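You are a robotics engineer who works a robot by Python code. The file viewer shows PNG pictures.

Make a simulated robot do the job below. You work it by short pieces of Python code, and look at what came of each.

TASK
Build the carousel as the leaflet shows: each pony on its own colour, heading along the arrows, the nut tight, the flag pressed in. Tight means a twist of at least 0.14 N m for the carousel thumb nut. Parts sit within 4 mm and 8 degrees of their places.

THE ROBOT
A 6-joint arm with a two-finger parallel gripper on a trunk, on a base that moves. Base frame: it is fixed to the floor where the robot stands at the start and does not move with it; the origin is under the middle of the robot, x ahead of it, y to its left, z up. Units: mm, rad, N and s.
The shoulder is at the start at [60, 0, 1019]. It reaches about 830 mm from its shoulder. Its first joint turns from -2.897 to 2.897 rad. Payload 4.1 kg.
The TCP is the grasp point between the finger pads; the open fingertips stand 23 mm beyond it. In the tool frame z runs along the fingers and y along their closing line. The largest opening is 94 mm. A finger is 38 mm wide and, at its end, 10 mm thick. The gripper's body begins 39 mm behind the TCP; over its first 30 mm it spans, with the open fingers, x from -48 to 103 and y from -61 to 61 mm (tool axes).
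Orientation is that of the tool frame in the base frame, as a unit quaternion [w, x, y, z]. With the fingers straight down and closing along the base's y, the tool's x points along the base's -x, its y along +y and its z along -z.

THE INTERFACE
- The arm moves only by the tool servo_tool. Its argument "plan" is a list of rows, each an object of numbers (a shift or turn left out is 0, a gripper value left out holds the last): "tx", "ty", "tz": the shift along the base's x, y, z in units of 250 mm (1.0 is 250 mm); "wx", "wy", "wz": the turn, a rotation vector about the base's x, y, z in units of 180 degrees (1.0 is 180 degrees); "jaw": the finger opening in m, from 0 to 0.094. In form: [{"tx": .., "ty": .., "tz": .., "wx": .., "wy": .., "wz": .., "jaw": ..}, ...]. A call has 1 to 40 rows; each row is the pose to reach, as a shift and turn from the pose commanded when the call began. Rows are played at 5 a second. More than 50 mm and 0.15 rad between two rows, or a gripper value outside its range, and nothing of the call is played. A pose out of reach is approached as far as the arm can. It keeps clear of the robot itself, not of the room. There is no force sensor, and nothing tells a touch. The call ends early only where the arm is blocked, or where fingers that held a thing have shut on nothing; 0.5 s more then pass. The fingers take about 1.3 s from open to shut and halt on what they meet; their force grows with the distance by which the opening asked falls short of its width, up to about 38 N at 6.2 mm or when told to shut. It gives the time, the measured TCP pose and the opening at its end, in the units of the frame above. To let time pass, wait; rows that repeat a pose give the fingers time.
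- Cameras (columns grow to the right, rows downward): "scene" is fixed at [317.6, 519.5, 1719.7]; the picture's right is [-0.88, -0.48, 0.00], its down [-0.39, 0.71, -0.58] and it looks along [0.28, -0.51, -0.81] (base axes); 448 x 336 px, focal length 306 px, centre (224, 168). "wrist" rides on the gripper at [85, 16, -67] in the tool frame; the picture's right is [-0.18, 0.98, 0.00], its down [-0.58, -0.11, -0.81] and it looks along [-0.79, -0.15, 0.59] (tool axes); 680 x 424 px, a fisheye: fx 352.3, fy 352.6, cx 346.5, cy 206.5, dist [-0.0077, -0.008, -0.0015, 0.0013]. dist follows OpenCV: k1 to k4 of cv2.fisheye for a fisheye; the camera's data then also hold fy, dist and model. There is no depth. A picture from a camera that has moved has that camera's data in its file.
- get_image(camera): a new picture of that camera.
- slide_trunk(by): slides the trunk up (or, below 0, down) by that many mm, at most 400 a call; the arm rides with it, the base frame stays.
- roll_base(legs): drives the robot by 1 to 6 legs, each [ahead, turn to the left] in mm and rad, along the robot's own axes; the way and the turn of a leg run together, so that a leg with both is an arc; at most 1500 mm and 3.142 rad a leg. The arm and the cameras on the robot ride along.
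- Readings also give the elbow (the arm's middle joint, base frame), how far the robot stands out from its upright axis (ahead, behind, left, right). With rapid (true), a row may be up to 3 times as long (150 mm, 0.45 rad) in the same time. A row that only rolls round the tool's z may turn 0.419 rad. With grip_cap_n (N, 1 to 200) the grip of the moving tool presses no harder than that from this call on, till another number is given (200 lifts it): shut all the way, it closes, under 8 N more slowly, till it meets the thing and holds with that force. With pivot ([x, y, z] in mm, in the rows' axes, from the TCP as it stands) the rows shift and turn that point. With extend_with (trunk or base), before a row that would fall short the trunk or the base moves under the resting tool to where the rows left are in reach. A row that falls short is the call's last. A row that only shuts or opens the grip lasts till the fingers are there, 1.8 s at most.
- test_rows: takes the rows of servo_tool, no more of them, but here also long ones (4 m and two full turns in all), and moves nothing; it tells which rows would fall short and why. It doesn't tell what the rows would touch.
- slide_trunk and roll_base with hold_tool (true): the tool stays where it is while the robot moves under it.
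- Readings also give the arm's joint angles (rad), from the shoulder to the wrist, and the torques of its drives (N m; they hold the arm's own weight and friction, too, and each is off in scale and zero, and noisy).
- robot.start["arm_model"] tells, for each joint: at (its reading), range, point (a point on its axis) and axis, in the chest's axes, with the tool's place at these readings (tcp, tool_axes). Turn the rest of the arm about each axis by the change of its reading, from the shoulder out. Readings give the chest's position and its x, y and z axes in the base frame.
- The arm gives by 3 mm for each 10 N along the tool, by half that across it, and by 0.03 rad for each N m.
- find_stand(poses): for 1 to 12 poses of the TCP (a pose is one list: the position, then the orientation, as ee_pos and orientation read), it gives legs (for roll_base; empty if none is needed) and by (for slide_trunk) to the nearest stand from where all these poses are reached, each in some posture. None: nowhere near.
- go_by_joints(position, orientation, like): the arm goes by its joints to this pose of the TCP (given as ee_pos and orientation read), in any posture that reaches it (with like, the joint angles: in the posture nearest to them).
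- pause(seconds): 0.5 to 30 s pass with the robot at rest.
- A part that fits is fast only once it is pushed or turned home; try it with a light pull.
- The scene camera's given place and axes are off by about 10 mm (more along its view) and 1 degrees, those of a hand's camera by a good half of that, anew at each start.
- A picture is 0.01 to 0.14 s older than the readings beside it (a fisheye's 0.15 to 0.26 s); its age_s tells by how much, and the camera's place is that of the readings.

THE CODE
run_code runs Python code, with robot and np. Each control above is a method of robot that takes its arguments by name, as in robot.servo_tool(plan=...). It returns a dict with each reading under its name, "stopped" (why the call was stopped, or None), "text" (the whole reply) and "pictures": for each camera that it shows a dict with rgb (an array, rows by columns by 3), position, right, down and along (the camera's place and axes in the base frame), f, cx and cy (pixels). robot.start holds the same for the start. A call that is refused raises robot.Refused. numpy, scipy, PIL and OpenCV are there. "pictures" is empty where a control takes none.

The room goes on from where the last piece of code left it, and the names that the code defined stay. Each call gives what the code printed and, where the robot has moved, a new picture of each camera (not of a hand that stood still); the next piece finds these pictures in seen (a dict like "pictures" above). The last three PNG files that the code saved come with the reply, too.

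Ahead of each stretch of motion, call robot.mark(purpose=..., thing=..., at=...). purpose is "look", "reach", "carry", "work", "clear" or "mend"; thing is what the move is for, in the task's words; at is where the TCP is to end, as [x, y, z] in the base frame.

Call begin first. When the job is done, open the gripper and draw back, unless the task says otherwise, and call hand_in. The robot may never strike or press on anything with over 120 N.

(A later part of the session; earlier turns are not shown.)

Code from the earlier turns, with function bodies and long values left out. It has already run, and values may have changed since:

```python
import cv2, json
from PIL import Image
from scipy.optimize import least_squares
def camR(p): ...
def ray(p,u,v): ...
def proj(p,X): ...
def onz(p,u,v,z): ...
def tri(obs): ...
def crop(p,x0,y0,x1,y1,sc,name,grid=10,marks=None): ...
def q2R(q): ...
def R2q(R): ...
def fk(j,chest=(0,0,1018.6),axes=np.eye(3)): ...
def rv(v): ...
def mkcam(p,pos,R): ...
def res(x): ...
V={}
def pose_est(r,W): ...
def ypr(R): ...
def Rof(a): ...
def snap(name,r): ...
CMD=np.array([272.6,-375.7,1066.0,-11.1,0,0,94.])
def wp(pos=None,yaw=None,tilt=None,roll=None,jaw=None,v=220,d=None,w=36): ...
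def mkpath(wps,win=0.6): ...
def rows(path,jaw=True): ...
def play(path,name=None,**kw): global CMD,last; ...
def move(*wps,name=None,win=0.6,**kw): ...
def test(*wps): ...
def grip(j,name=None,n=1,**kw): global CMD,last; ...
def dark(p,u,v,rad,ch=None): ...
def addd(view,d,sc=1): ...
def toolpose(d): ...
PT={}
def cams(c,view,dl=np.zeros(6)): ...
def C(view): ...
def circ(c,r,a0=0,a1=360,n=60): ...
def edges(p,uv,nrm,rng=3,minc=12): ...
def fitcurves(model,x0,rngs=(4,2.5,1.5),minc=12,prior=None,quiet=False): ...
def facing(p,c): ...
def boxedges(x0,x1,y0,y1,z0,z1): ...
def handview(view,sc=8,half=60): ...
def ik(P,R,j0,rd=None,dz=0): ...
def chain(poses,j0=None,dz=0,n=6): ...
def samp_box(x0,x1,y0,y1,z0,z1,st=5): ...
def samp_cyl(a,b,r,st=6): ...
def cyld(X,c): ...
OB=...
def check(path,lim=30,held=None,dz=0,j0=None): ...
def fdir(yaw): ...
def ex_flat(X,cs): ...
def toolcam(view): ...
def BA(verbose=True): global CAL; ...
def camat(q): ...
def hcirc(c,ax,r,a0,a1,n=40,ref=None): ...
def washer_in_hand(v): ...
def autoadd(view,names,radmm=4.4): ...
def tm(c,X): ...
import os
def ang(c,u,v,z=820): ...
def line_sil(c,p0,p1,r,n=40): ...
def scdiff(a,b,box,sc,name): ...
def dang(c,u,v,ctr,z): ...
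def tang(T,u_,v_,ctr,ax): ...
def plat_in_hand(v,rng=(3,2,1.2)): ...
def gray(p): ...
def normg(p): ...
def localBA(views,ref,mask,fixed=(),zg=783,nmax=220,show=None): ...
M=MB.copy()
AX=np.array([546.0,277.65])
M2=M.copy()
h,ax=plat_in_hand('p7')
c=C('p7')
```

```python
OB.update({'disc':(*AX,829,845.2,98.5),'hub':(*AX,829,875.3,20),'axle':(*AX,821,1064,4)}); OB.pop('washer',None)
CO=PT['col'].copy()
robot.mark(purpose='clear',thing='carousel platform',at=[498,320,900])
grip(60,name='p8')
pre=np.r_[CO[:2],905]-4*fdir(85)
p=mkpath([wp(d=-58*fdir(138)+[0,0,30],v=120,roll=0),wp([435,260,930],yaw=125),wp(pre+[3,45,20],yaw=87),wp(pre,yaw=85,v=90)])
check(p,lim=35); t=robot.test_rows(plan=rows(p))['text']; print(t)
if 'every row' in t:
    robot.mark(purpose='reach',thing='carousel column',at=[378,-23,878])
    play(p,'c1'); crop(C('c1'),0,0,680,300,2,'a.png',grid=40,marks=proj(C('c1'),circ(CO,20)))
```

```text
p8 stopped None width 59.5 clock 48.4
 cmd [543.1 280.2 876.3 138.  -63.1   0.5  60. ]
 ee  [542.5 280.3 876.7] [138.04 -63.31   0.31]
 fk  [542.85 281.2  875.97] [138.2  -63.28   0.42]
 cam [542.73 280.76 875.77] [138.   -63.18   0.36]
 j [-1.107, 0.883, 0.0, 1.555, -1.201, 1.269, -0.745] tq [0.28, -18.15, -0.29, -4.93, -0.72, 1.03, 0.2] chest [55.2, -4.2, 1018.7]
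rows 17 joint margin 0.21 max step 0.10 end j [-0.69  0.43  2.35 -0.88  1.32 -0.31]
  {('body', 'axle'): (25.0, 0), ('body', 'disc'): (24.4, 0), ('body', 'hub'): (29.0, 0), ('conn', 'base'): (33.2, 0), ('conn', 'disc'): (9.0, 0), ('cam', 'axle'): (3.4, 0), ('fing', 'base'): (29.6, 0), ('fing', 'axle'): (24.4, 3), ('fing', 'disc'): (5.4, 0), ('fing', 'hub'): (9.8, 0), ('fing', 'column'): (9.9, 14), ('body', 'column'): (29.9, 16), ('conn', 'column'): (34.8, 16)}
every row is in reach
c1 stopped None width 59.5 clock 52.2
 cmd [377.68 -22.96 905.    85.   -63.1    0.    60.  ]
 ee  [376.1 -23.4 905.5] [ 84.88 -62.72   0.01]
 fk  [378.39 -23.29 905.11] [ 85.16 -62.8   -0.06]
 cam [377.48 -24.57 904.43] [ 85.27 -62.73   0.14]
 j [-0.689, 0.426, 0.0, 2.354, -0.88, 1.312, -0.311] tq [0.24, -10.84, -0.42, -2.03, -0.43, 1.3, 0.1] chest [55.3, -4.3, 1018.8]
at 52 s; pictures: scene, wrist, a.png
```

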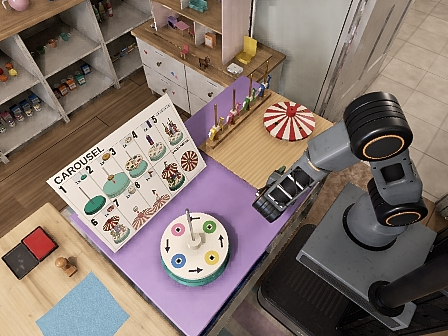

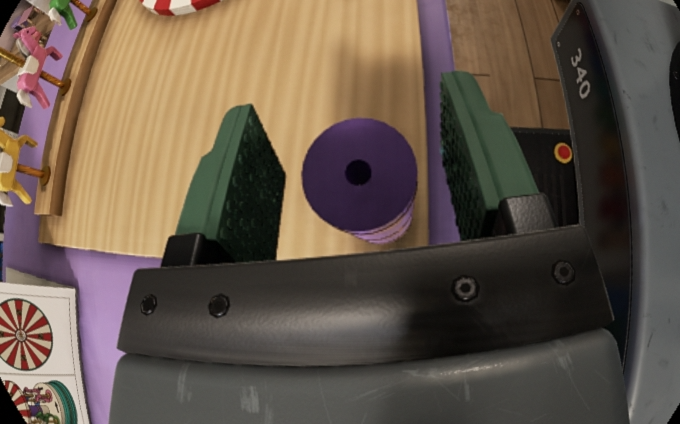

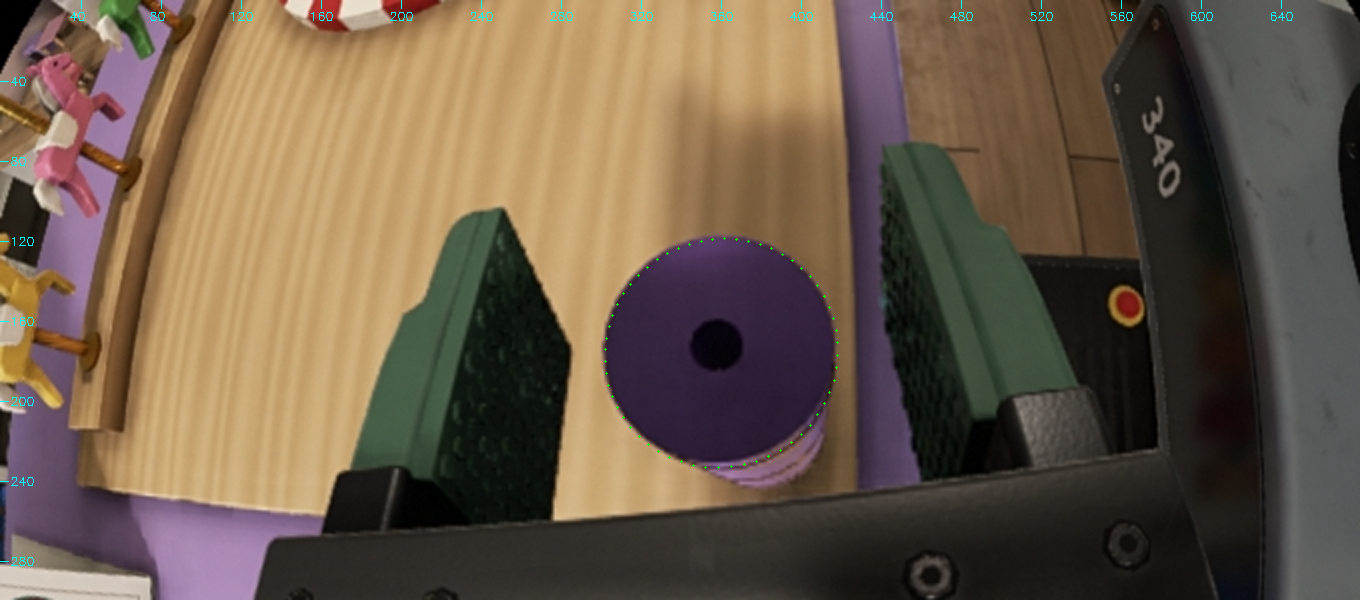

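```python
c=C('c1'); xc=fitcurves(lambda x:[(c,circ([x[0],x[1],CO[2]],x[2]))],[*CO[:2],20])
move(wp(d=[-0.3,0,-19],v=50),name='c2')
c=C('c2'); xc2=fitcurves(lambda x:[(c,circ([x[0],x[1],CO[2]],x[2]))],[*CO[:2],20])
grip(0,name='c3',grip_cap_n=20)
c=C('c3'); upC=c['R'].T@[0,0,1.]; hc0=c['R'].T@(np.r_[xc2[:2],CO[2]]-c['P']); hc0[1]=0; print(hc0)
T=toolcam('c3')
crop(T,280,85,440,265,6,'a.png',marks=proj(T,np.vstack([hcirc(hc0,upC,20,0,360),hcirc(hc0-105*upC,upC,20,0,360)])))
```

```text
fit n 59 med 0.13 in 0.92 [377.53 -27.59  19.86]
c2 stopped None width 59.5 clock 53.6
 cmd [377.38 -22.96 886.    85.   -63.1    0.    60.  ]
 ee  [376.1 -23.  886.5] [ 85.15 -62.82  -0.02]
 fk  [377.2  -21.84 886.32] [ 85.23 -62.82  -0.06]
 cam [377.11 -22.63 886.54] [ 85.29 -62.76   0.12]
 j [-0.695, 0.489, 0.0, 2.347, -0.888, 1.278, -0.265] tq [0.28, -11.16, -0.44, -1.75, -0.46, 1.26, 0.12] chest [55.3, -4.2, 1018.8]
  fit n 57 med 0.12 in 0.93 [376.97 -25.54  19.85]
c3 stopped None width 39.3 clock 55.1
 cmd [377.38 -22.96 886.    85.   -63.1    0.     0.  ]
 ee  [376.3 -23.1 886.2] [ 85.14 -62.9   -0.03]
 fk  [377.36 -22.4  886.3 ] [ 85.12 -62.87  -0.04]
 cam [377.25 -22.7  886.25] [ 85.25 -62.79   0.15]
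 j [-0.693, 0.49, 0.0, 2.346, -0.888, 1.279, -0.265] tq [0.27, -10.98, -0.11, -1.77, -0.33, 1.22, 0.19] chest [55.3, -4.3, 1018.8]
[ 7.38  0.   -0.47]
at 55 s; pictures: scene, wrist, a.png
```

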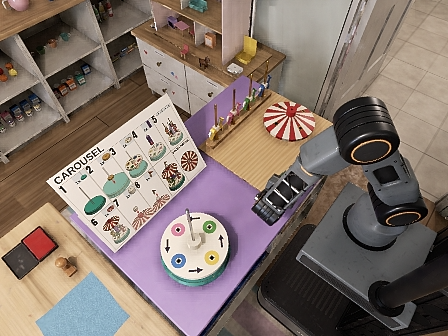

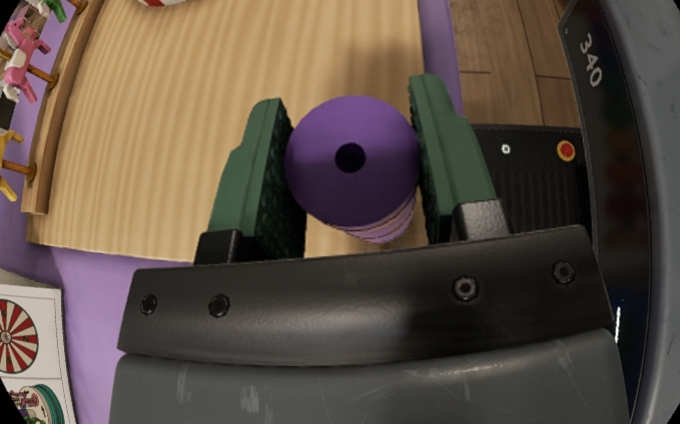

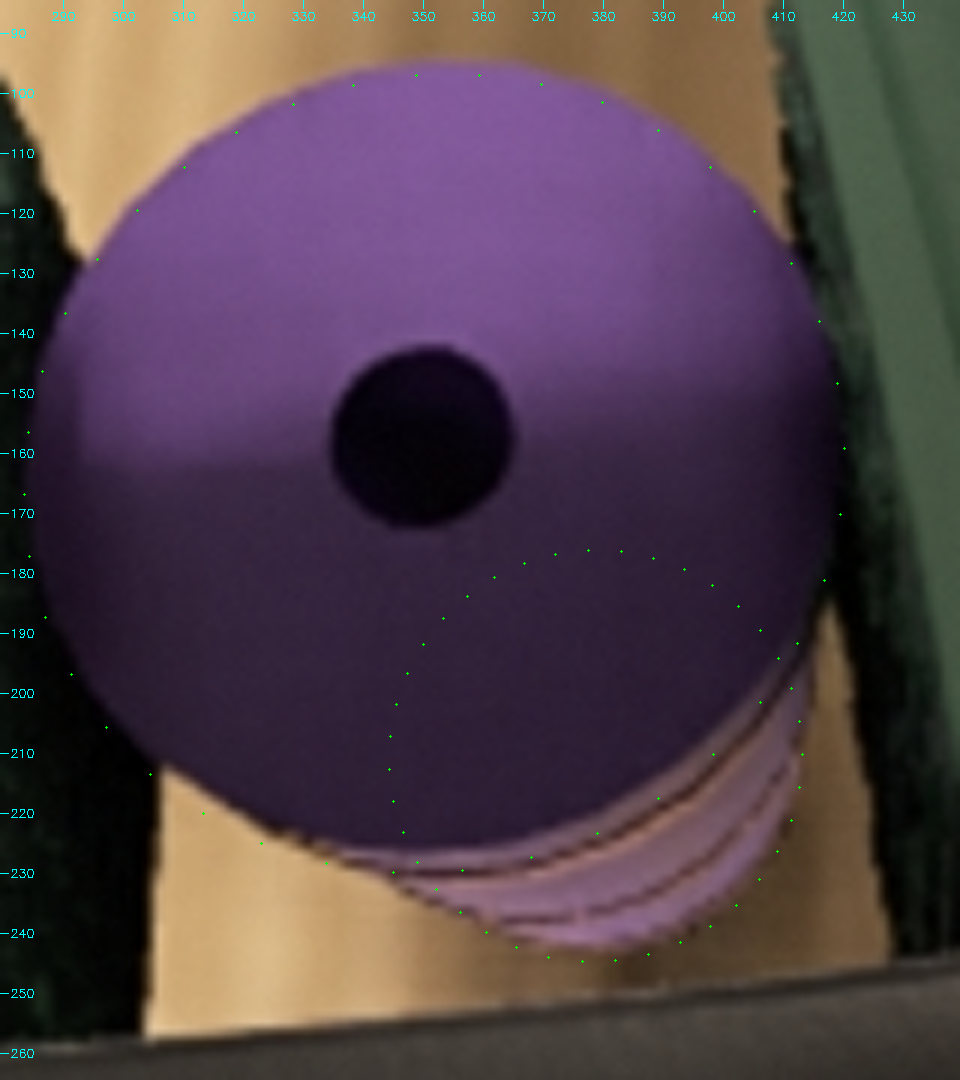

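```python
def col_in_hand(v,rb=20,rng=(3,2,1.2),h=None,fitrb=False,up=None):
    T=toolcam(v); up=upC if up is None else up
    def m(x):
        ax=rv([0,x[3]/100,0])@up; ax=ax+[0,x[4]/100,0]
        return [(T,hcirc(x[:3],ax,19.85,120,240,50)),(T,hcirc(x[:3],ax,19.85,-35,65,50)),(T,hcirc(x[:3]-100*ax,ax,rb,-22,70,50))]
    x=fitcurves(m,[*(hc0 if h is None else h),0,0],rngs=rng,minc=5); return x[:3],rv([0,x[3]/100,0])@up+[0,x[4]/100,0]
c=C('c2'); print('standing:'); hs,axs=col_in_hand('c2',h=c['R'].T@(np.r_[xc2[:2],CO[2]]-c['P']),rng=(1.5,1.2,1.2),up=c['R'].T@[0,0,1.]); bias=axs-c['R'].T@[0,0,1.]
hc0=hc0+.75*np.array([.45,0,.89])
h,ax=col_in_hand('c3',rng=(2,1.5,1.2)); ax=ax-bias; print(h,100*C('c3')['R']@ax); hc0=h
held=np.vstack([hcirc(h-d_*ax,ax,r_,0,360,30) for d_ in (0,50,105) for r_ in (4,12,20)]); OB.pop('column',None)
def level(yaw,ax,t0):
    o=least_squares(lambda x:(Rof([yaw,*x])@ax)[:2]*100,[t0,0]); return o.x
tl,ro=level(138,ax,-63); print(tl,ro)
Rr=Rof([138,tl,ro]); tgt=np.r_[AX,1063.5+7]-Rr@(h-105*ax)-[.8,-.5,0]
p=mkpath([wp(d=[0,0,40],v=100),wp([450,110,1115],yaw=108),wp([520,220,1185],yaw=130),wp(tgt+[-5,-12,12],yaw=138,tilt=tl,roll=ro+.1),wp(tgt,v=50)])
check(p,lim=45,held=held); t=robot.test_rows(plan=rows(p))['text']; print(t)
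if 'every row' in t and abs(ro)<1 and abs(tl+63)<1.5:
    robot.mark(purpose='carry',thing='carousel column',at=[543,280,973])
    play(p,'c4'); localBA(['w7','w8','w9','w10','p4','c4'],'w7',M,fixed=('w7','w8','w9','w10','p4'))
    c=C('c4'); h,ax=col_in_hand('c4',rng=(2,1.5,1.2)); ax=ax-bias; print('top',tm(c,h),'bottom',tm(c,h-105*ax),'axis',100*c['R']@ax)
```

```text
standing:
  fit n 140 med 0.15 in 0.92 [ 7.16 -0.27  0.13  0.88  0.23]
  fit n 144 med 0.2 in 0.88 [7.75 0.14 0.2  0.88 0.41]
[7.75 0.14 0.2 ] [ -0.19   0.01 100.  ]
-62.86105014876981 0.24683234863879686
rows 17 joint margin 0.21 max step 0.13 end j [-1.11  0.46  1.31 -1.09  1.55 -1.36]
  {('held', 'tray'): (3.2, 0), ('held', 'axle'): (6.5, 16)}
every row is in reach
c4 stopped None width 39.3 clock 59.0
 cmd [ 542.54  280.74 1168.7   138.    -62.86    0.35    0.  ]
 ee  [ 541.7  280.2 1167.9] [137.95 -62.89   0.7 ]
 fk  [ 542.22  280.99 1168.25] [137.88 -62.95   0.64]
 cam [ 540.33  280.28 1167.43] [138.24 -62.95   0.83]
 j [-1.107, 0.469, 0.0, 1.304, -1.091, 1.557, -1.356] tq [-0.33, -15.53, -0.49, -7.57, -1.19, 0.61, 0.18] chest [55.3, -4.2, 1018.7]
pts 120 {'w7': 116, 'w8': 115, 'w9': 114, 'w10': 107, 'p4': 42, 'c4': 63} med 0.17
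  c4 [0.35 0.08 2.29] [ 0.01 -0.02  0.05] P [ 542.09  280.78 1170.31] [137.99 -62.94   0.65] P-cmd [-0.45  0.04  1.61]
  fit n 146 med 0.21 in 0.92 [7.88 0.17 0.01 0.33 0.04]
top [[ 544.64  278.25 1177.33]] bottom [[ 543.84  277.99 1072.32]] axis [  0.77   0.24 100.  ]
at 59 s; pictures: scene, wrist
```

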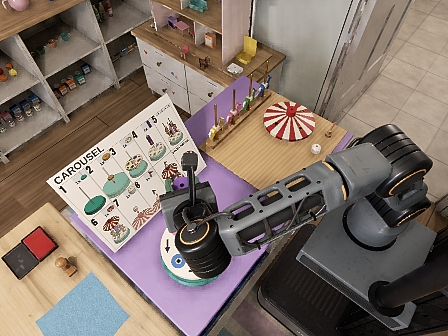

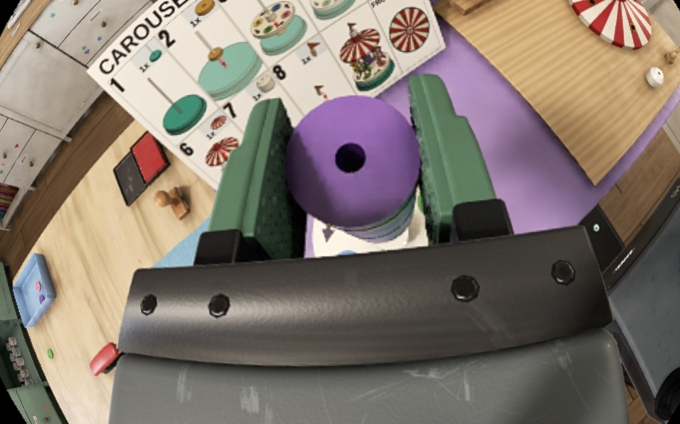

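```python
h3,ax3=col_in_hand('c3',rng=(2,1.5,1.2)); ax3=ax3-bias
ims=[]
c=C('c2')
for v,hh,aa_ in (('c2',hs,c['R'].T@[0,0,1.]),('c3',h3,ax3),('c4',h3,ax3)):
    T=toolcam(v); crop(T,320,190,425,252,9,'t.png',marks=proj(T,np.vstack([hcirc(hh,aa_,19.85,0,360,90),hcirc(hh-105*aa_,aa_,19.85,-40,100,30)]))); ims.append(np.array(Image.open('t.png')))
os.remove('t.png'); Image.fromarray(np.vstack(ims)).save('a.png')
localBA(['w6','w7','w8','w9','w10','p4','c4'],'w7',M,fixed=('w7','w8','w9','w10','p4'))
c=C('c4'); print('top',tm(c,h3),'bottom',tm(c,h3-105*ax3),'axis',100*c['R']@ax3)
```

```text
fit n 143 med 0.2 in 0.88 [7.75 0.14 0.2  0.89 0.38]
pts 86 {'w6': 44, 'w7': 84, 'w8': 82, 'w9': 82, 'w10': 77, 'p4': 26, 'c4': 35} med 0.18
  w6 [-3.36 -0.92  0.33] [-0.13 -0.01  0.03] P [ 445.31  224.7  1124.78] [138.28 -63.13   0.63] P-cmd [-4.69 -0.3  -0.22]
  c4 [ 0.22 -0.05  2.43] [ 0.03 -0.02  0.06] P [ 541.96  280.65 1170.44] [137.98 -62.94   0.63] P-cmd [-0.58 -0.09  1.75]
top [[ 544.61  278.06 1177.26]] bottom [[ 544.49  277.7  1072.26]] axis [  0.12   0.34 100.  ]
at 59 s; pictures: a.png
```

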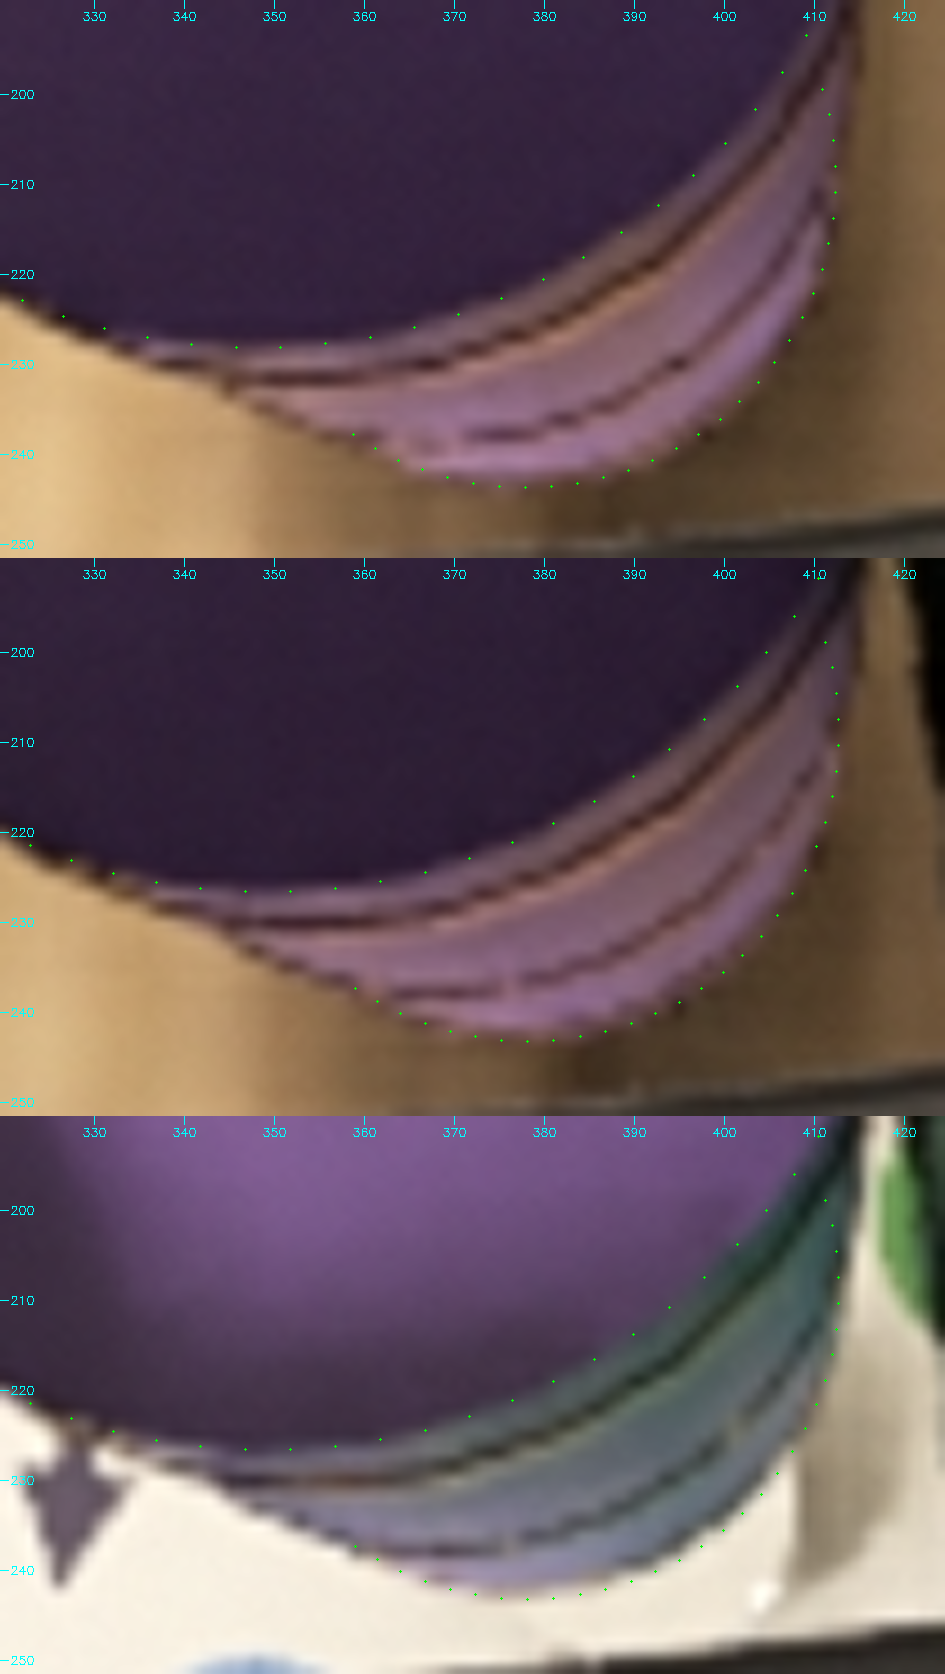

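```python
move(wp(d=[0,0,-5],v=15),name='c5',win=.4)
def axle_est():
    o=[fitcurves(lambda x:[(C(v),circ([x[0],x[1],1062.3],x[2],-87,43))],[*onz(C(v),364.8,179.5,1062.3)[:2],4],rngs=(1.4,1,1),quiet=True)[:2] for v in ('w8','w9')]+[onz(C('w10'),359.8,170.3,1063.5)[:2]]
    print('axle',np.ravel(o)); return np.mean(o,0)
localBA(['w6','w7','w8','w9','w10','p4','p6','c4','c5'],'w7',M)
AX=axle_est()
for v in ('c4','c5'):
    c=C(v); print('top',tm(c,h3),'bottom',tm(c,h3-105*ax3),'axis',100*c['R']@ax3)
```

```text
c5 stopped None width 39.3 clock 60.2
 cmd [ 542.54  280.74 1163.7   138.    -62.86    0.35    0.  ]
 ee  [ 542.3  279.9 1162.4] [137.95 -62.89   0.7 ]
 fk  [ 542.98  281.75 1163.02] [137.94 -63.02   0.53]
 cam [ 541.81  281.37 1162.52] [138.09 -62.87   0.68]
 j [-1.107, 0.473, 0.0, 1.314, -1.093, 1.548, -1.344] tq [-0.11, -15.72, -0.14, -6.99, -1.18, 0.45, 0.18] chest [55.3, -4.2, 1018.7]
pts 105 {'w6': 63, 'w7': 103, 'w8': 99, 'w9': 98, 'w10': 94, 'p4': 30, 'p6': 38, 'c4': 51, 'c5': 54} med 0.21
  w6 [-0.55  0.86 -0.4 ] [-0.16  0.    0.04] P [ 448.12  226.48 1124.05] [138.36 -63.14   0.71] P-cmd [-1.88  1.48 -0.95]
  w7 [-0.45 -0.99 -0.27] [-0.04  0.03 -0.08] P [ 522.4   299.97 1104.94] [137.75 -63.06  -0.05] P-cmd [-0.07 -0.12 -0.6 ]
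  w8 [-0.11  1.2  -0.35] [ 0.02  0.05 -0.01] P [ 539.76  282.9  1099.39] [137.84 -63.08  -0.08] P-cmd [-0.13  0.72 -1.89]
  w9 [0.07 0.01 0.45] [-0.04 -0.01  0.03] P [ 541.99  281.46 1091.71] [137.86 -63.11  -0.04] P-cmd [ 1.   -0.07 -0.56]
  w10 [0.07 0.81 1.04] [ 0.03 -0.   -0.04] P [ 541.22  281.83 1082.31] [137.73 -63.18  -0.25] P-cmd [ 1.03 -0.   -0.26]
  p4 [ 0.69 -0.27  0.01] [-0.04  0.03  0.05] P [ 544.71  277.74 1119.17] [138.08 -63.1    0.35] P-cmd [ 0.98 -1.76  0.01]
  p6 [ 0.27 -0.27 -0.07] [ 0.02 -0.1   0.  ] P [ 543.55  279.04 1102.94] [137.89 -63.15   0.19] P-cmd [ 0.51 -0.71 -0.23]
  c4 [ 0.02 -0.04  0.29] [ 0.05 -0.02  0.05] P [ 541.76  280.66 1168.3 ] [137.94 -62.92   0.59] P-cmd [-0.78 -0.08 -0.39]
  c5 [ 0.03 -0.43 -0.12] [ 0.06  0.01 -0.05] P [ 542.64  280.87 1162.68] [137.84 -62.9    0.52] P-cmd [ 0.1   0.13 -1.02]
axle [546.01 277.86 546.08 277.74 546.16 277.6 ]
top [[ 544.41  278.07 1175.11]] bottom [[ 544.29  277.75 1070.11]] axis [  0.11   0.31 100.  ]
top [[ 545.29  278.28 1169.49]] bottom [[ 545.19  278.03 1064.49]] axis [  0.1    0.24 100.  ]
at 60 s; pictures: scene, wrist
```

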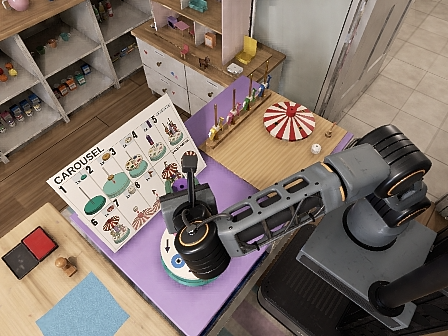

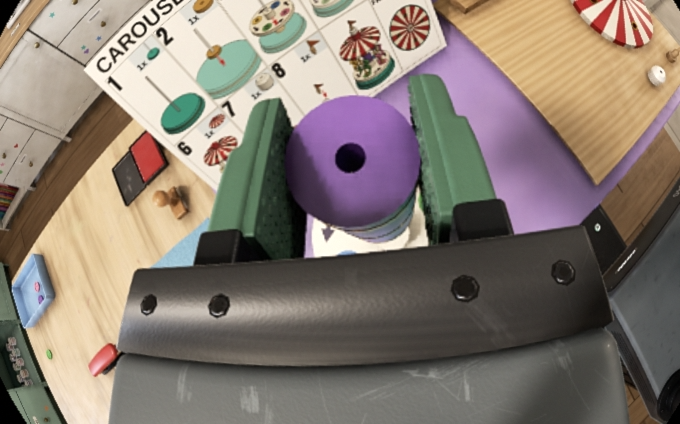

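```python
move(wp(d=[0.5,-0.35,-0.6],v=4),wp(d=[0,0,-8],v=12),name='c6',win=.4)
localBA(['w6','w7','w8','w9','w10','c5','c6'],'w7',M,fixed=('w6','w7','w8','w9','w10','c5'))
col_in_hand('c6',rng=(2,1.5,1.2))
c=C('c6'); print('top',tm(c,h3),'bottom',tm(c,h3-105*ax3),'axis',100*c['R']@ax3)
```

```text
c6 stopped None width 39.3 clock 61.7
 cmd [ 543.04  280.39 1155.1   138.    -62.86    0.35    0.  ]
 ee  [ 543.6  278.6 1154.3] [137.7  -62.96   0.5 ]
 fk  [ 543.91  281.39 1154.27] [138.01 -62.96   0.62]
 cam [ 543.43  280.98 1154.32] [137.84 -62.82   0.52]
 j [-1.105, 0.478, 0.0, 1.332, -1.093, 1.536, -1.325] tq [0.29, -16.14, -0.23, -6.8, -1.26, 0.48, 0.27] chest [55.3, -4.2, 1018.7]
pts 99 {'w6': 58, 'w7': 96, 'w8': 93, 'w9': 92, 'w10': 92, 'c5': 54, 'c6': 52} med 0.18
  c6 [0.14 0.01 0.93] [0.   0.   0.02] P [ 543.89  280.77 1155.22] [137.91 -62.93   0.56] P-cmd [0.85 0.38 0.12]
  fit n 140 med 0.21 in 0.86 [ 7.91  0.19 -0.03  0.35  0.05]
top [[ 546.54  278.18 1162.03]] bottom [[ 546.44  277.87 1057.03]] axis [  0.09   0.29 100.  ]
at 62 s; pictures: scene, wrist
```

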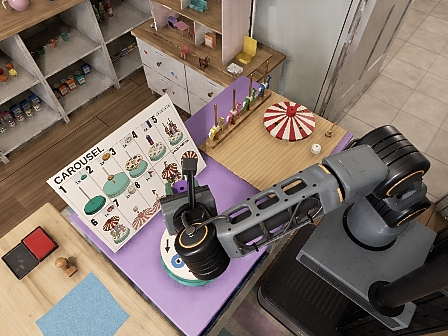

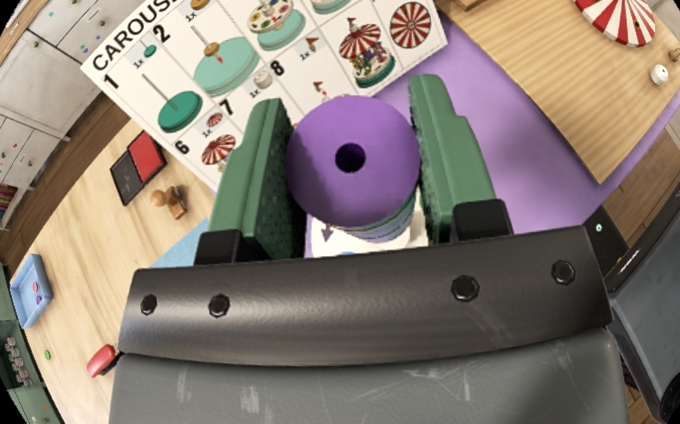

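```python
move(wp([542.8,280.3,1100],v=50),wp([542.7,280.3,984],v=70),wp([542.7,280.3,973],v=25),name='c7')
col_in_hand('c7',rng=(2,1.5,1.2))
c=C('c7'); print('top',tm(c,h3),'bottom',tm(c,h3-105*ax3),'axis',100*c['R']@ax3)
scdiff('c3','c7',(150,195,245,295),8,'a.png')
crop(C('w2'),0,180,150,424,5,'b.png',grid=20)
crop(C('p3'),0,0,170,424,3,'c.png',grid=20)
```

```text
c7 stopped None width 39.3 clock 65.9
 cmd [542.7  280.3  973.   138.   -62.86   0.35   0.  ]
 ee  [541.4 279.  974.7] [138.04 -62.94   0.16]
 fk  [542.79 280.45 974.15] [138.02 -62.88   0.37]
 cam [541.69 281.23 974.23] [138.07 -62.83   0.46]
 j [-1.105, 0.682, 0.0, 1.569, -1.148, 1.337, -0.925] tq [-0.39, -15.33, -0.38, -5.09, -0.59, 0.62, 0.23] chest [55.1, -4.3, 1018.8]
  fit n 128 med 0.2 in 0.91 [ 7.91  0.17 -0.01  0.05  0.48]
top [[544.95 277.73 981.08]] bottom [[544.92 277.61 876.08]] axis [  0.03   0.11 100.  ]
at 66 s; pictures: scene, wrist, a.png, b.png, c.png
```

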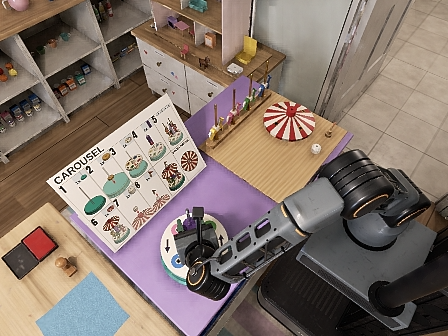

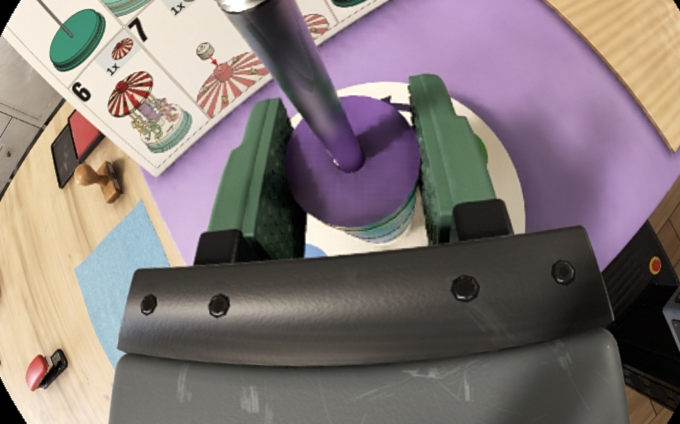

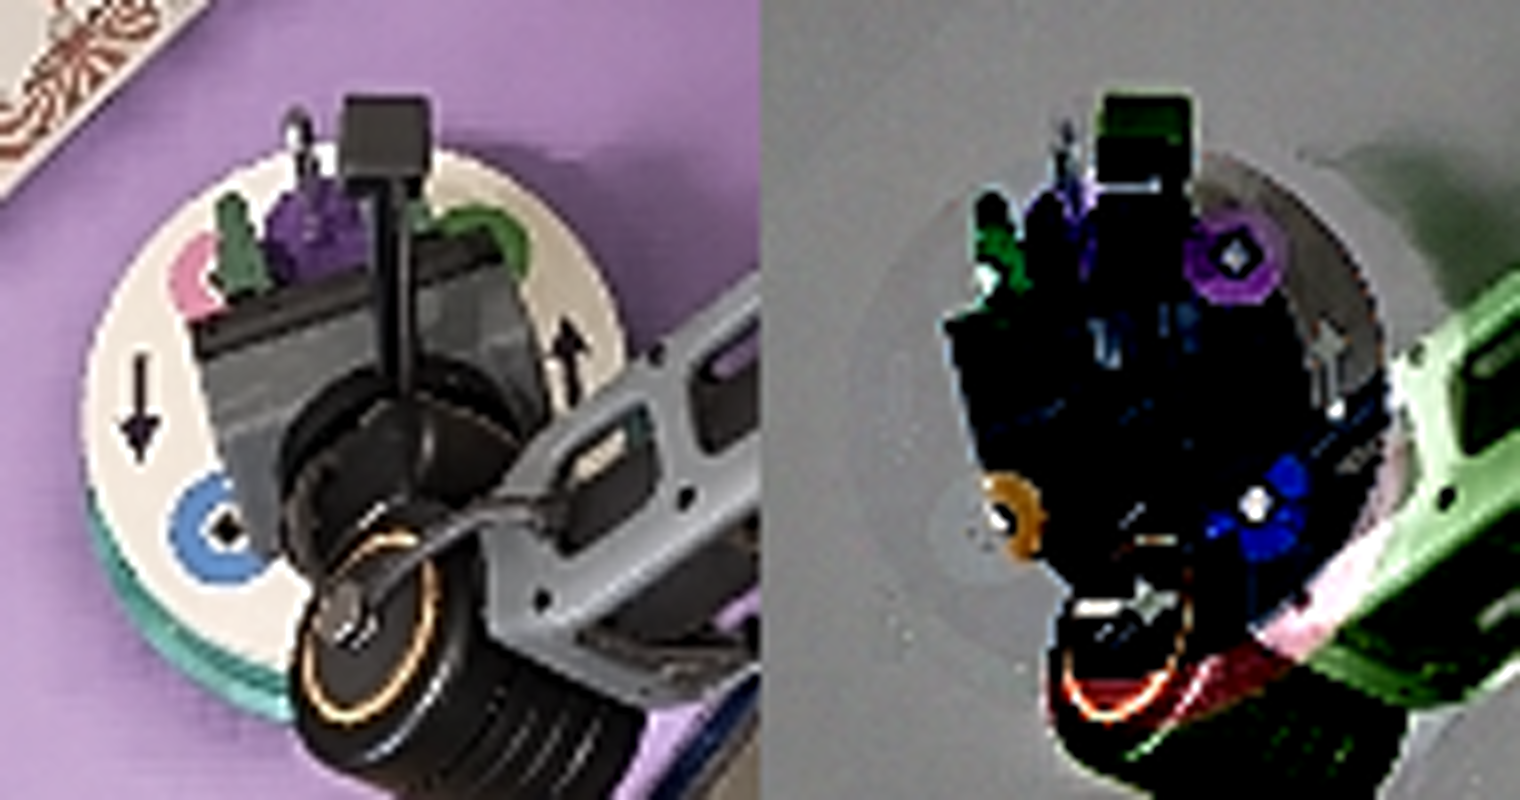

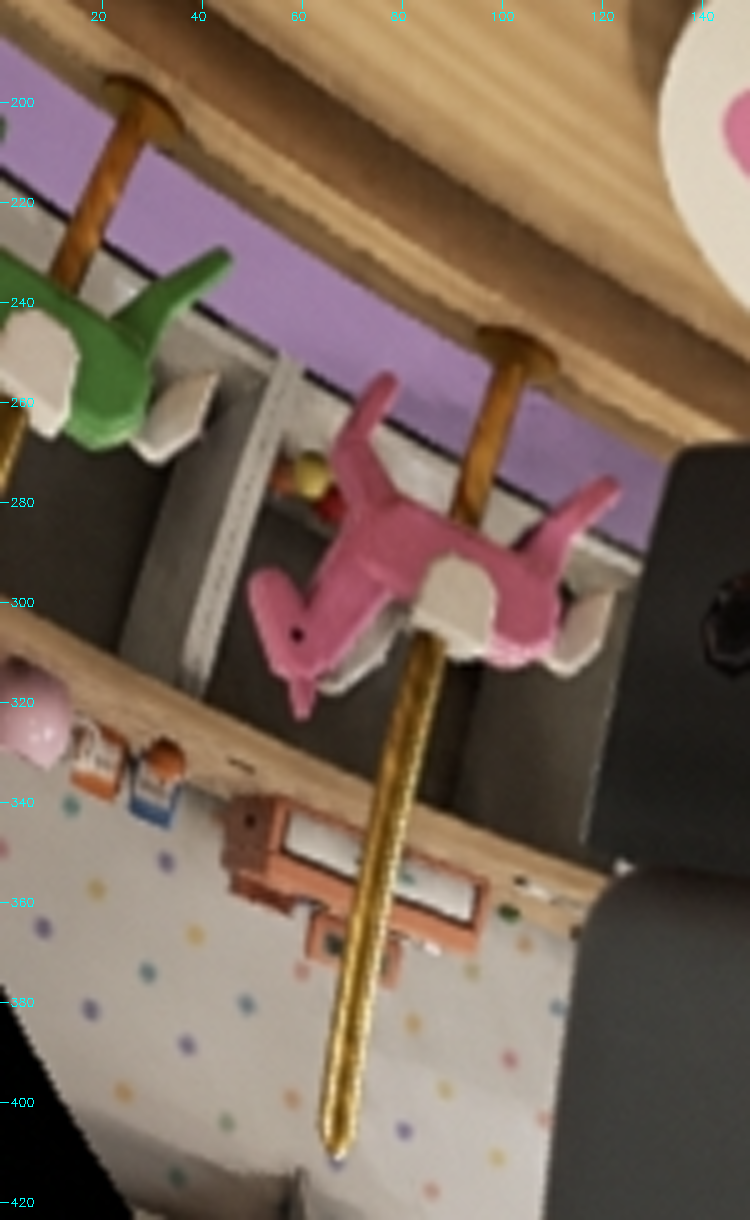

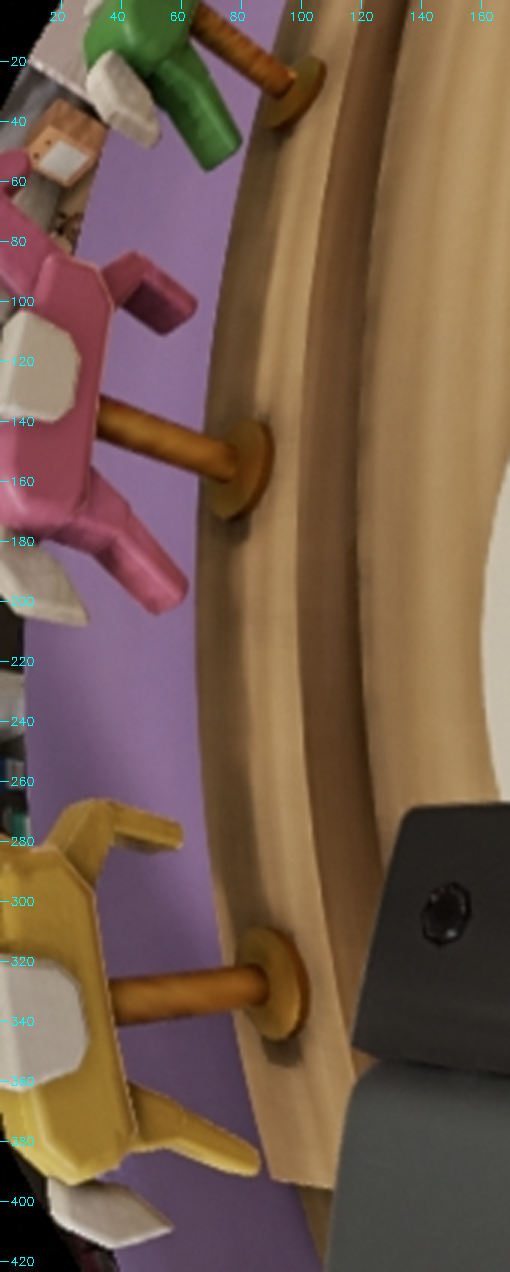

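```python
ft={'Y':[('p3',86,328),('c1',43,175),('S',216,138)],'P':[('p3',76,155),('w2',102,251),('start',451.5,204.5),('p1',108,165),('c1',63,86)],'G':[('p3',94,29),('w2',28,203),('start',391,205),('rolled',470,195),('p1',119,47)],'B':[('start',327,205),('rolled',408,202),('w1',118,194),('S',264,95.5)]}
PF={}
for k,o in ft.items():
    PF[k],e=tri([(C(v),u_,v_) for v,u_,v_ in o]); print(k,PF[k],e)
vis={'Y':['p3','p2','c1','c3'],'P':['p3','w2','start','p1','c1'],'G':['p3','w2','start','rolled','p1'],'B':['start','rolled','w1']}
for k in PF:
    x=fitcurves(lambda x:sum([line_sil(C(v),[x[0],x[1],PF[k][2]+9],[x[0],x[1],PF[k][2]+30],x[2],15) for v in vis[k]],[]),[*PF[k][:2],4],rngs=(2.5,2,1.2),minc=6); PF[k][:2]=x[:2]
def ztop(c,u_,v_,xy):
    o,d=ray(c,u_,v_); t=((xy-o[:2])@d[:2])/(d[:2]@d[:2]); return o+t*d
c=C('w2')
for nm,u_,v_ in (('top',66.5,411),('cone',66.7,406),('saddle',86,306),('belly',92,284),('ear',59.5,323),('collar',102,250)): print(nm,ztop(c,u_,v_,PF['P'][:2]))
cs=C('S')
for k,u_,v_ in (('Y',215,103.7),('P',233.7,88.5),('G',251,73.7),('B',267,60.5)): print(k,ztop(cs,u_,v_,PF[k][:2]))
SH=np.array(last['chest position'])+60*np.array(last['chest axes'][0]); print(SH)
for k in PF: d=PF[k]-SH; print(k,PF[k],np.hypot(*d[:2]),np.degrees(np.arctan2(d[1],d[0])))
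d=PF['Y']-PF['B']; RACK=np.degrees(np.arctan2(d[1],d[0]))-90; print('rack normal',RACK)
nrm=np.array([np.cos(np.radians(RACK)),np.sin(np.radians(RACK)),0]); tng=np.cross([0,0,1],nrm)
for nm,u_,v_ in (('nose',49.5,296),('ear',59.5,323),('tail',122,298),('hind',123,276),('front',77,254)):
    o,d=ray(c,u_,v_); X=o+d*((PF['P']-o)@nrm)/(d@nrm); print(nm,(X-PF['P'])@tng,X[2])
c=C('p8')
for nm,u_,v_ in (('green',488,94),):
    uu=dark(c,u_,v_,24); X=onz(c,*uu,845.3); print(nm,uu,X,np.degrees(np.arctan2(X[1]-AX[1],X[0]-AX[0])),np.linalg.norm(X[:2]-AX))
def plat_scene(v,guess=80,which=range(4)):
    cs=dict(C('S')); cs['rgb']=V[v]['S']['rgb']; X=[]
    for i in which:
        a=np.radians(guess+90*i); uu=dark(cs,*proj(cs,[AX[0]+1+66*np.cos(a),AX[1]+1+66*np.sin(a),845.3]),3); X.append(onz(cs,*uu,845.3)[:2])
    X=np.array(X); ii=np.array(list(which))
    o=least_squares(lambda x:(X-x[:2]-66.2*np.c_[np.cos(np.radians(x[2]+90*ii)),np.sin(np.radians(x[2]+90*ii))]).ravel(),[*AX,guess]); print(v,o.x,o.fun); return o.x
plat_scene('c3')
```

```text
Y [ 698.29 -125.73  809.25] [1.52 1.85 3.06]
P [ 678.36 -224.82  809.21] [1.1  1.11 2.22 1.71 0.91]
G [ 658.81 -322.41  809.14] [1.41 1.91 1.21 0.61 1.03]
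B [ 632.56 -419.67  812.3 ] [0.53 1.26 1.23 2.85]
  fit n 106 med 0.15 in 0.81 [ 696.74 -126.18    3.92]
  fit n 123 med 0.34 in 0.85 [ 678.25 -224.23    3.97]
  fit n 146 med 0.29 in 0.74 [ 658.9  -322.8     3.88]
  fit n 90 med 0.22 in 1.0 [ 638.89 -421.32    4.17]
top [ 678.25 -224.23  980.22]
cone [ 678.29 -224.59  975.21]
saddle [ 678.25 -224.23  870.92]
belly [ 678.26 -224.29  846.55]
ear [ 679.17 -247.02  898.16]
collar [ 678.33 -225.01  807.  ]
Y [ 698.23 -125.29  982.96]
P [ 679.26 -223.74  979.42]
G [ 660.02 -322.34  979.75]
B [ 640.47 -420.78  978.13]
[ 113.97  -15.89 1018.81]
Y [ 696.74 -126.18  809.25] 593.1097549793624 -10.71669917406167
P [ 678.25 -224.23  809.21] 601.5160818334335 -20.265556028031753
G [ 658.9  -322.8   809.14] 625.4132842421625 -29.388784042295306
B [ 638.89 -421.32  812.3 ] 663.263259319156 -37.681515043608314
rack normal -11.088769199114594
nose -41.12712371835135 878.8034878181037
ear -23.441278377204203 898.9337423240786
tail 38.25567004983753 845.5448390179499
hind 32.594602426594236 821.9510760542704
front -26.6086284174131 825.4963425753953
green [489.19  97.84] [530.66 215.86 845.3 ] -104.0019995003921 63.76162478855529
c3 [545.62 278.01  79.06] [-0.   -0.28 -0.38  0.03 -0.01  0.26  0.4  -0.01]
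at 66 s; pictures: none, as the robot has not moved
```

```python
PF['Y'][:2]=[697.5,-125.9]
OB['column']=(*AX,875,981,20.5)
for k in PF:
    OB['p'+k]=(*PF[k][:2],790,980,4); OB['b'+k]=(*PF[k][:2],790,899,42)
robot.mark(purpose='clear',thing='carousel column',at=[543,280,1098])
grip(56,name='c8')
r=robot.slide_trunk(by=125); CMD[2]+=125; snap('c9',r); print(r['text'])
def hd(yaw): return np.array([np.cos(np.radians(yaw)),np.sin(np.radians(yaw)),0])
GY=np.r_[PF['Y'][:2],955]-8*hd(RACK)
pre=GY+[0,0,35]-25*hd(RACK)
p=mkpath([wp(d=[0,-3,22],tilt=-55,v=100),wp([600,100,1100],yaw=70,tilt=-25,roll=0,jaw=40,w=41),wp(pre,yaw=RACK,tilt=-4,w=41)])
j=check(p,lim=40); t=robot.test_rows(plan=rows(p))['text']; print(t)
print(proj(camat(p[-1]),[PF['Y'],PF['Y']+[0,0,171]]))
```

```text
c8 stopped None width 56.2 clock 66.7
 cmd [542.7  280.3  973.   138.   -62.86   0.35  56.  ]
 ee  [543.2 279.4 972.8] [138.09 -62.99   0.44]
 fk  [543.13 280.28 973.22] [138.05 -62.98   0.4 ]
 cam [541.19 280.11 971.65] [137.97 -62.87   0.38]
 j [-1.105, 0.684, 0.0, 1.569, -1.15, 1.337, -0.923] tq [0.13, -17.02, -0.55, -5.64, -0.92, 0.93, 0.14] chest [55.2, -4.3, 1018.7]
c9 stopped None width 56.2 clock 68.8
 cmd [ 542.7   280.3  1098.    138.    -62.86    0.35   56.  ]
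 ee  [ 542.3  279.9 1096.9] [138.09 -62.99   0.44]
 fk  [ 542.52  280.13 1097.09] [138.15 -62.92   0.45]
 cam [ 543.23  278.98 1097.42] [138.22 -62.83   0.57]
 j [-1.105, 0.684, 0.0, 1.571, -1.15, 1.335, -0.922] tq [-0.12, -17.69, -0.34, -5.95, -0.86, 0.96, 0.15] chest [54.8, -4.3, 1143.3]
clock: 68.8
ee_pos: [542.3, 279.9, 1096.9]
orientation: [0.19, 0.796, -0.307, 0.487]
width: 56.2
joint angles: [-1.105, 0.684, 0.0, 1.571, -1.15, 1.335, -0.922]
joint torques: [-0.12, -17.69, -0.34, -5.95, -0.86, 0.96, 0.15]
elbow: [251.3, 161.7, 1365.0]
trunk travel left (down, up): [-574.0, 16.0]
robot x, y, heading: [57.1, -8.2, -0.193]
stands out: [468.0, 262.0, 515.0, 268.0]
chest position: [54.8, -4.3, 1143.3]
chest axes: [[0.9811, -0.1934, 0.0001], [0.1934, 0.9811, -0.0002], [0.0, 0.0002, 1.0]]
rows 24 joint margin 0.25 max step 0.28 end j [-0.01  0.75  1.1   0.    1.37  0.01]
  {('fing', 'axle'): (26.1, 0), ('fing', 'pY'): (17.1, 21)}
every row is in reach
[[358.89  39.09]
 [367.92 216.11]]
at 69 s; pictures: scene, wrist
```

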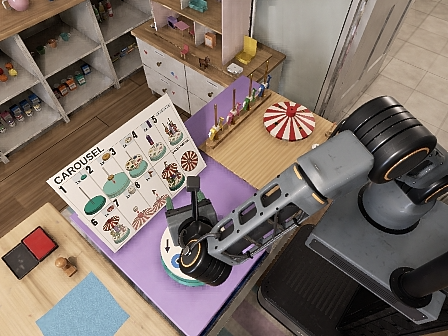

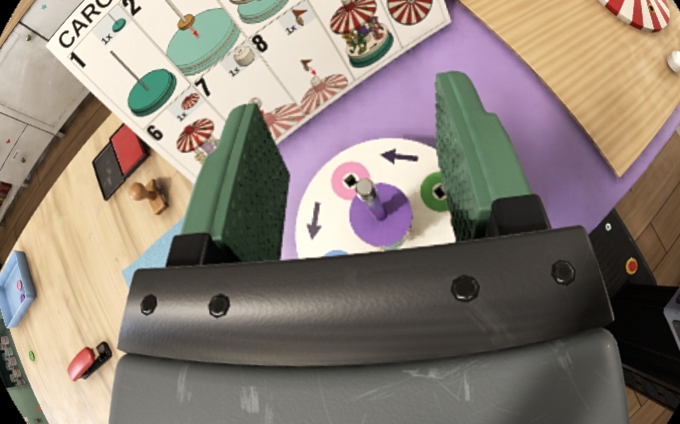

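```python
robot.mark(purpose='reach',thing='yellow pony',at=GY.round().tolist())
play(p,'y1'); c=C('y1')
def polemarks(c,xy,z0=809):
    return proj(c,np.vstack([circ([*xy[:2],z0],11,n=24),circ([*xy[:2],z0+166],4,n=12),[[*xy[:2],z0+171]]]))
crop(c,0,0,680,300,2,'a.png',grid=40)
crop(c,290,10,440,240,5,'b.png',marks=polemarks(c,PF['Y']))
```

```text
y1 stopped None width 40.3 clock 74.1
 cmd [ 665.12 -119.55  990.    -11.09   -4.      0.     40.  ]
 ee  [ 665.9 -119.7  992.3] [-11.26  -4.27   0.04]
 fk  [ 665.46 -119.62  991.29] [-11.21  -4.27  -0.05]
 cam [ 666.39 -120.94  992.24] [-11.14  -4.01  -0.06]
 j [-0.009, 0.899, 0.0, 1.21, 0.0, 1.107, 0.01] tq [0.39, -19.51, -0.4, -6.36, 0.01, 0.46, 0.25] chest [54.8, -4.4, 1143.3]
at 74 s; pictures: scene, wrist, a.png, b.png
```

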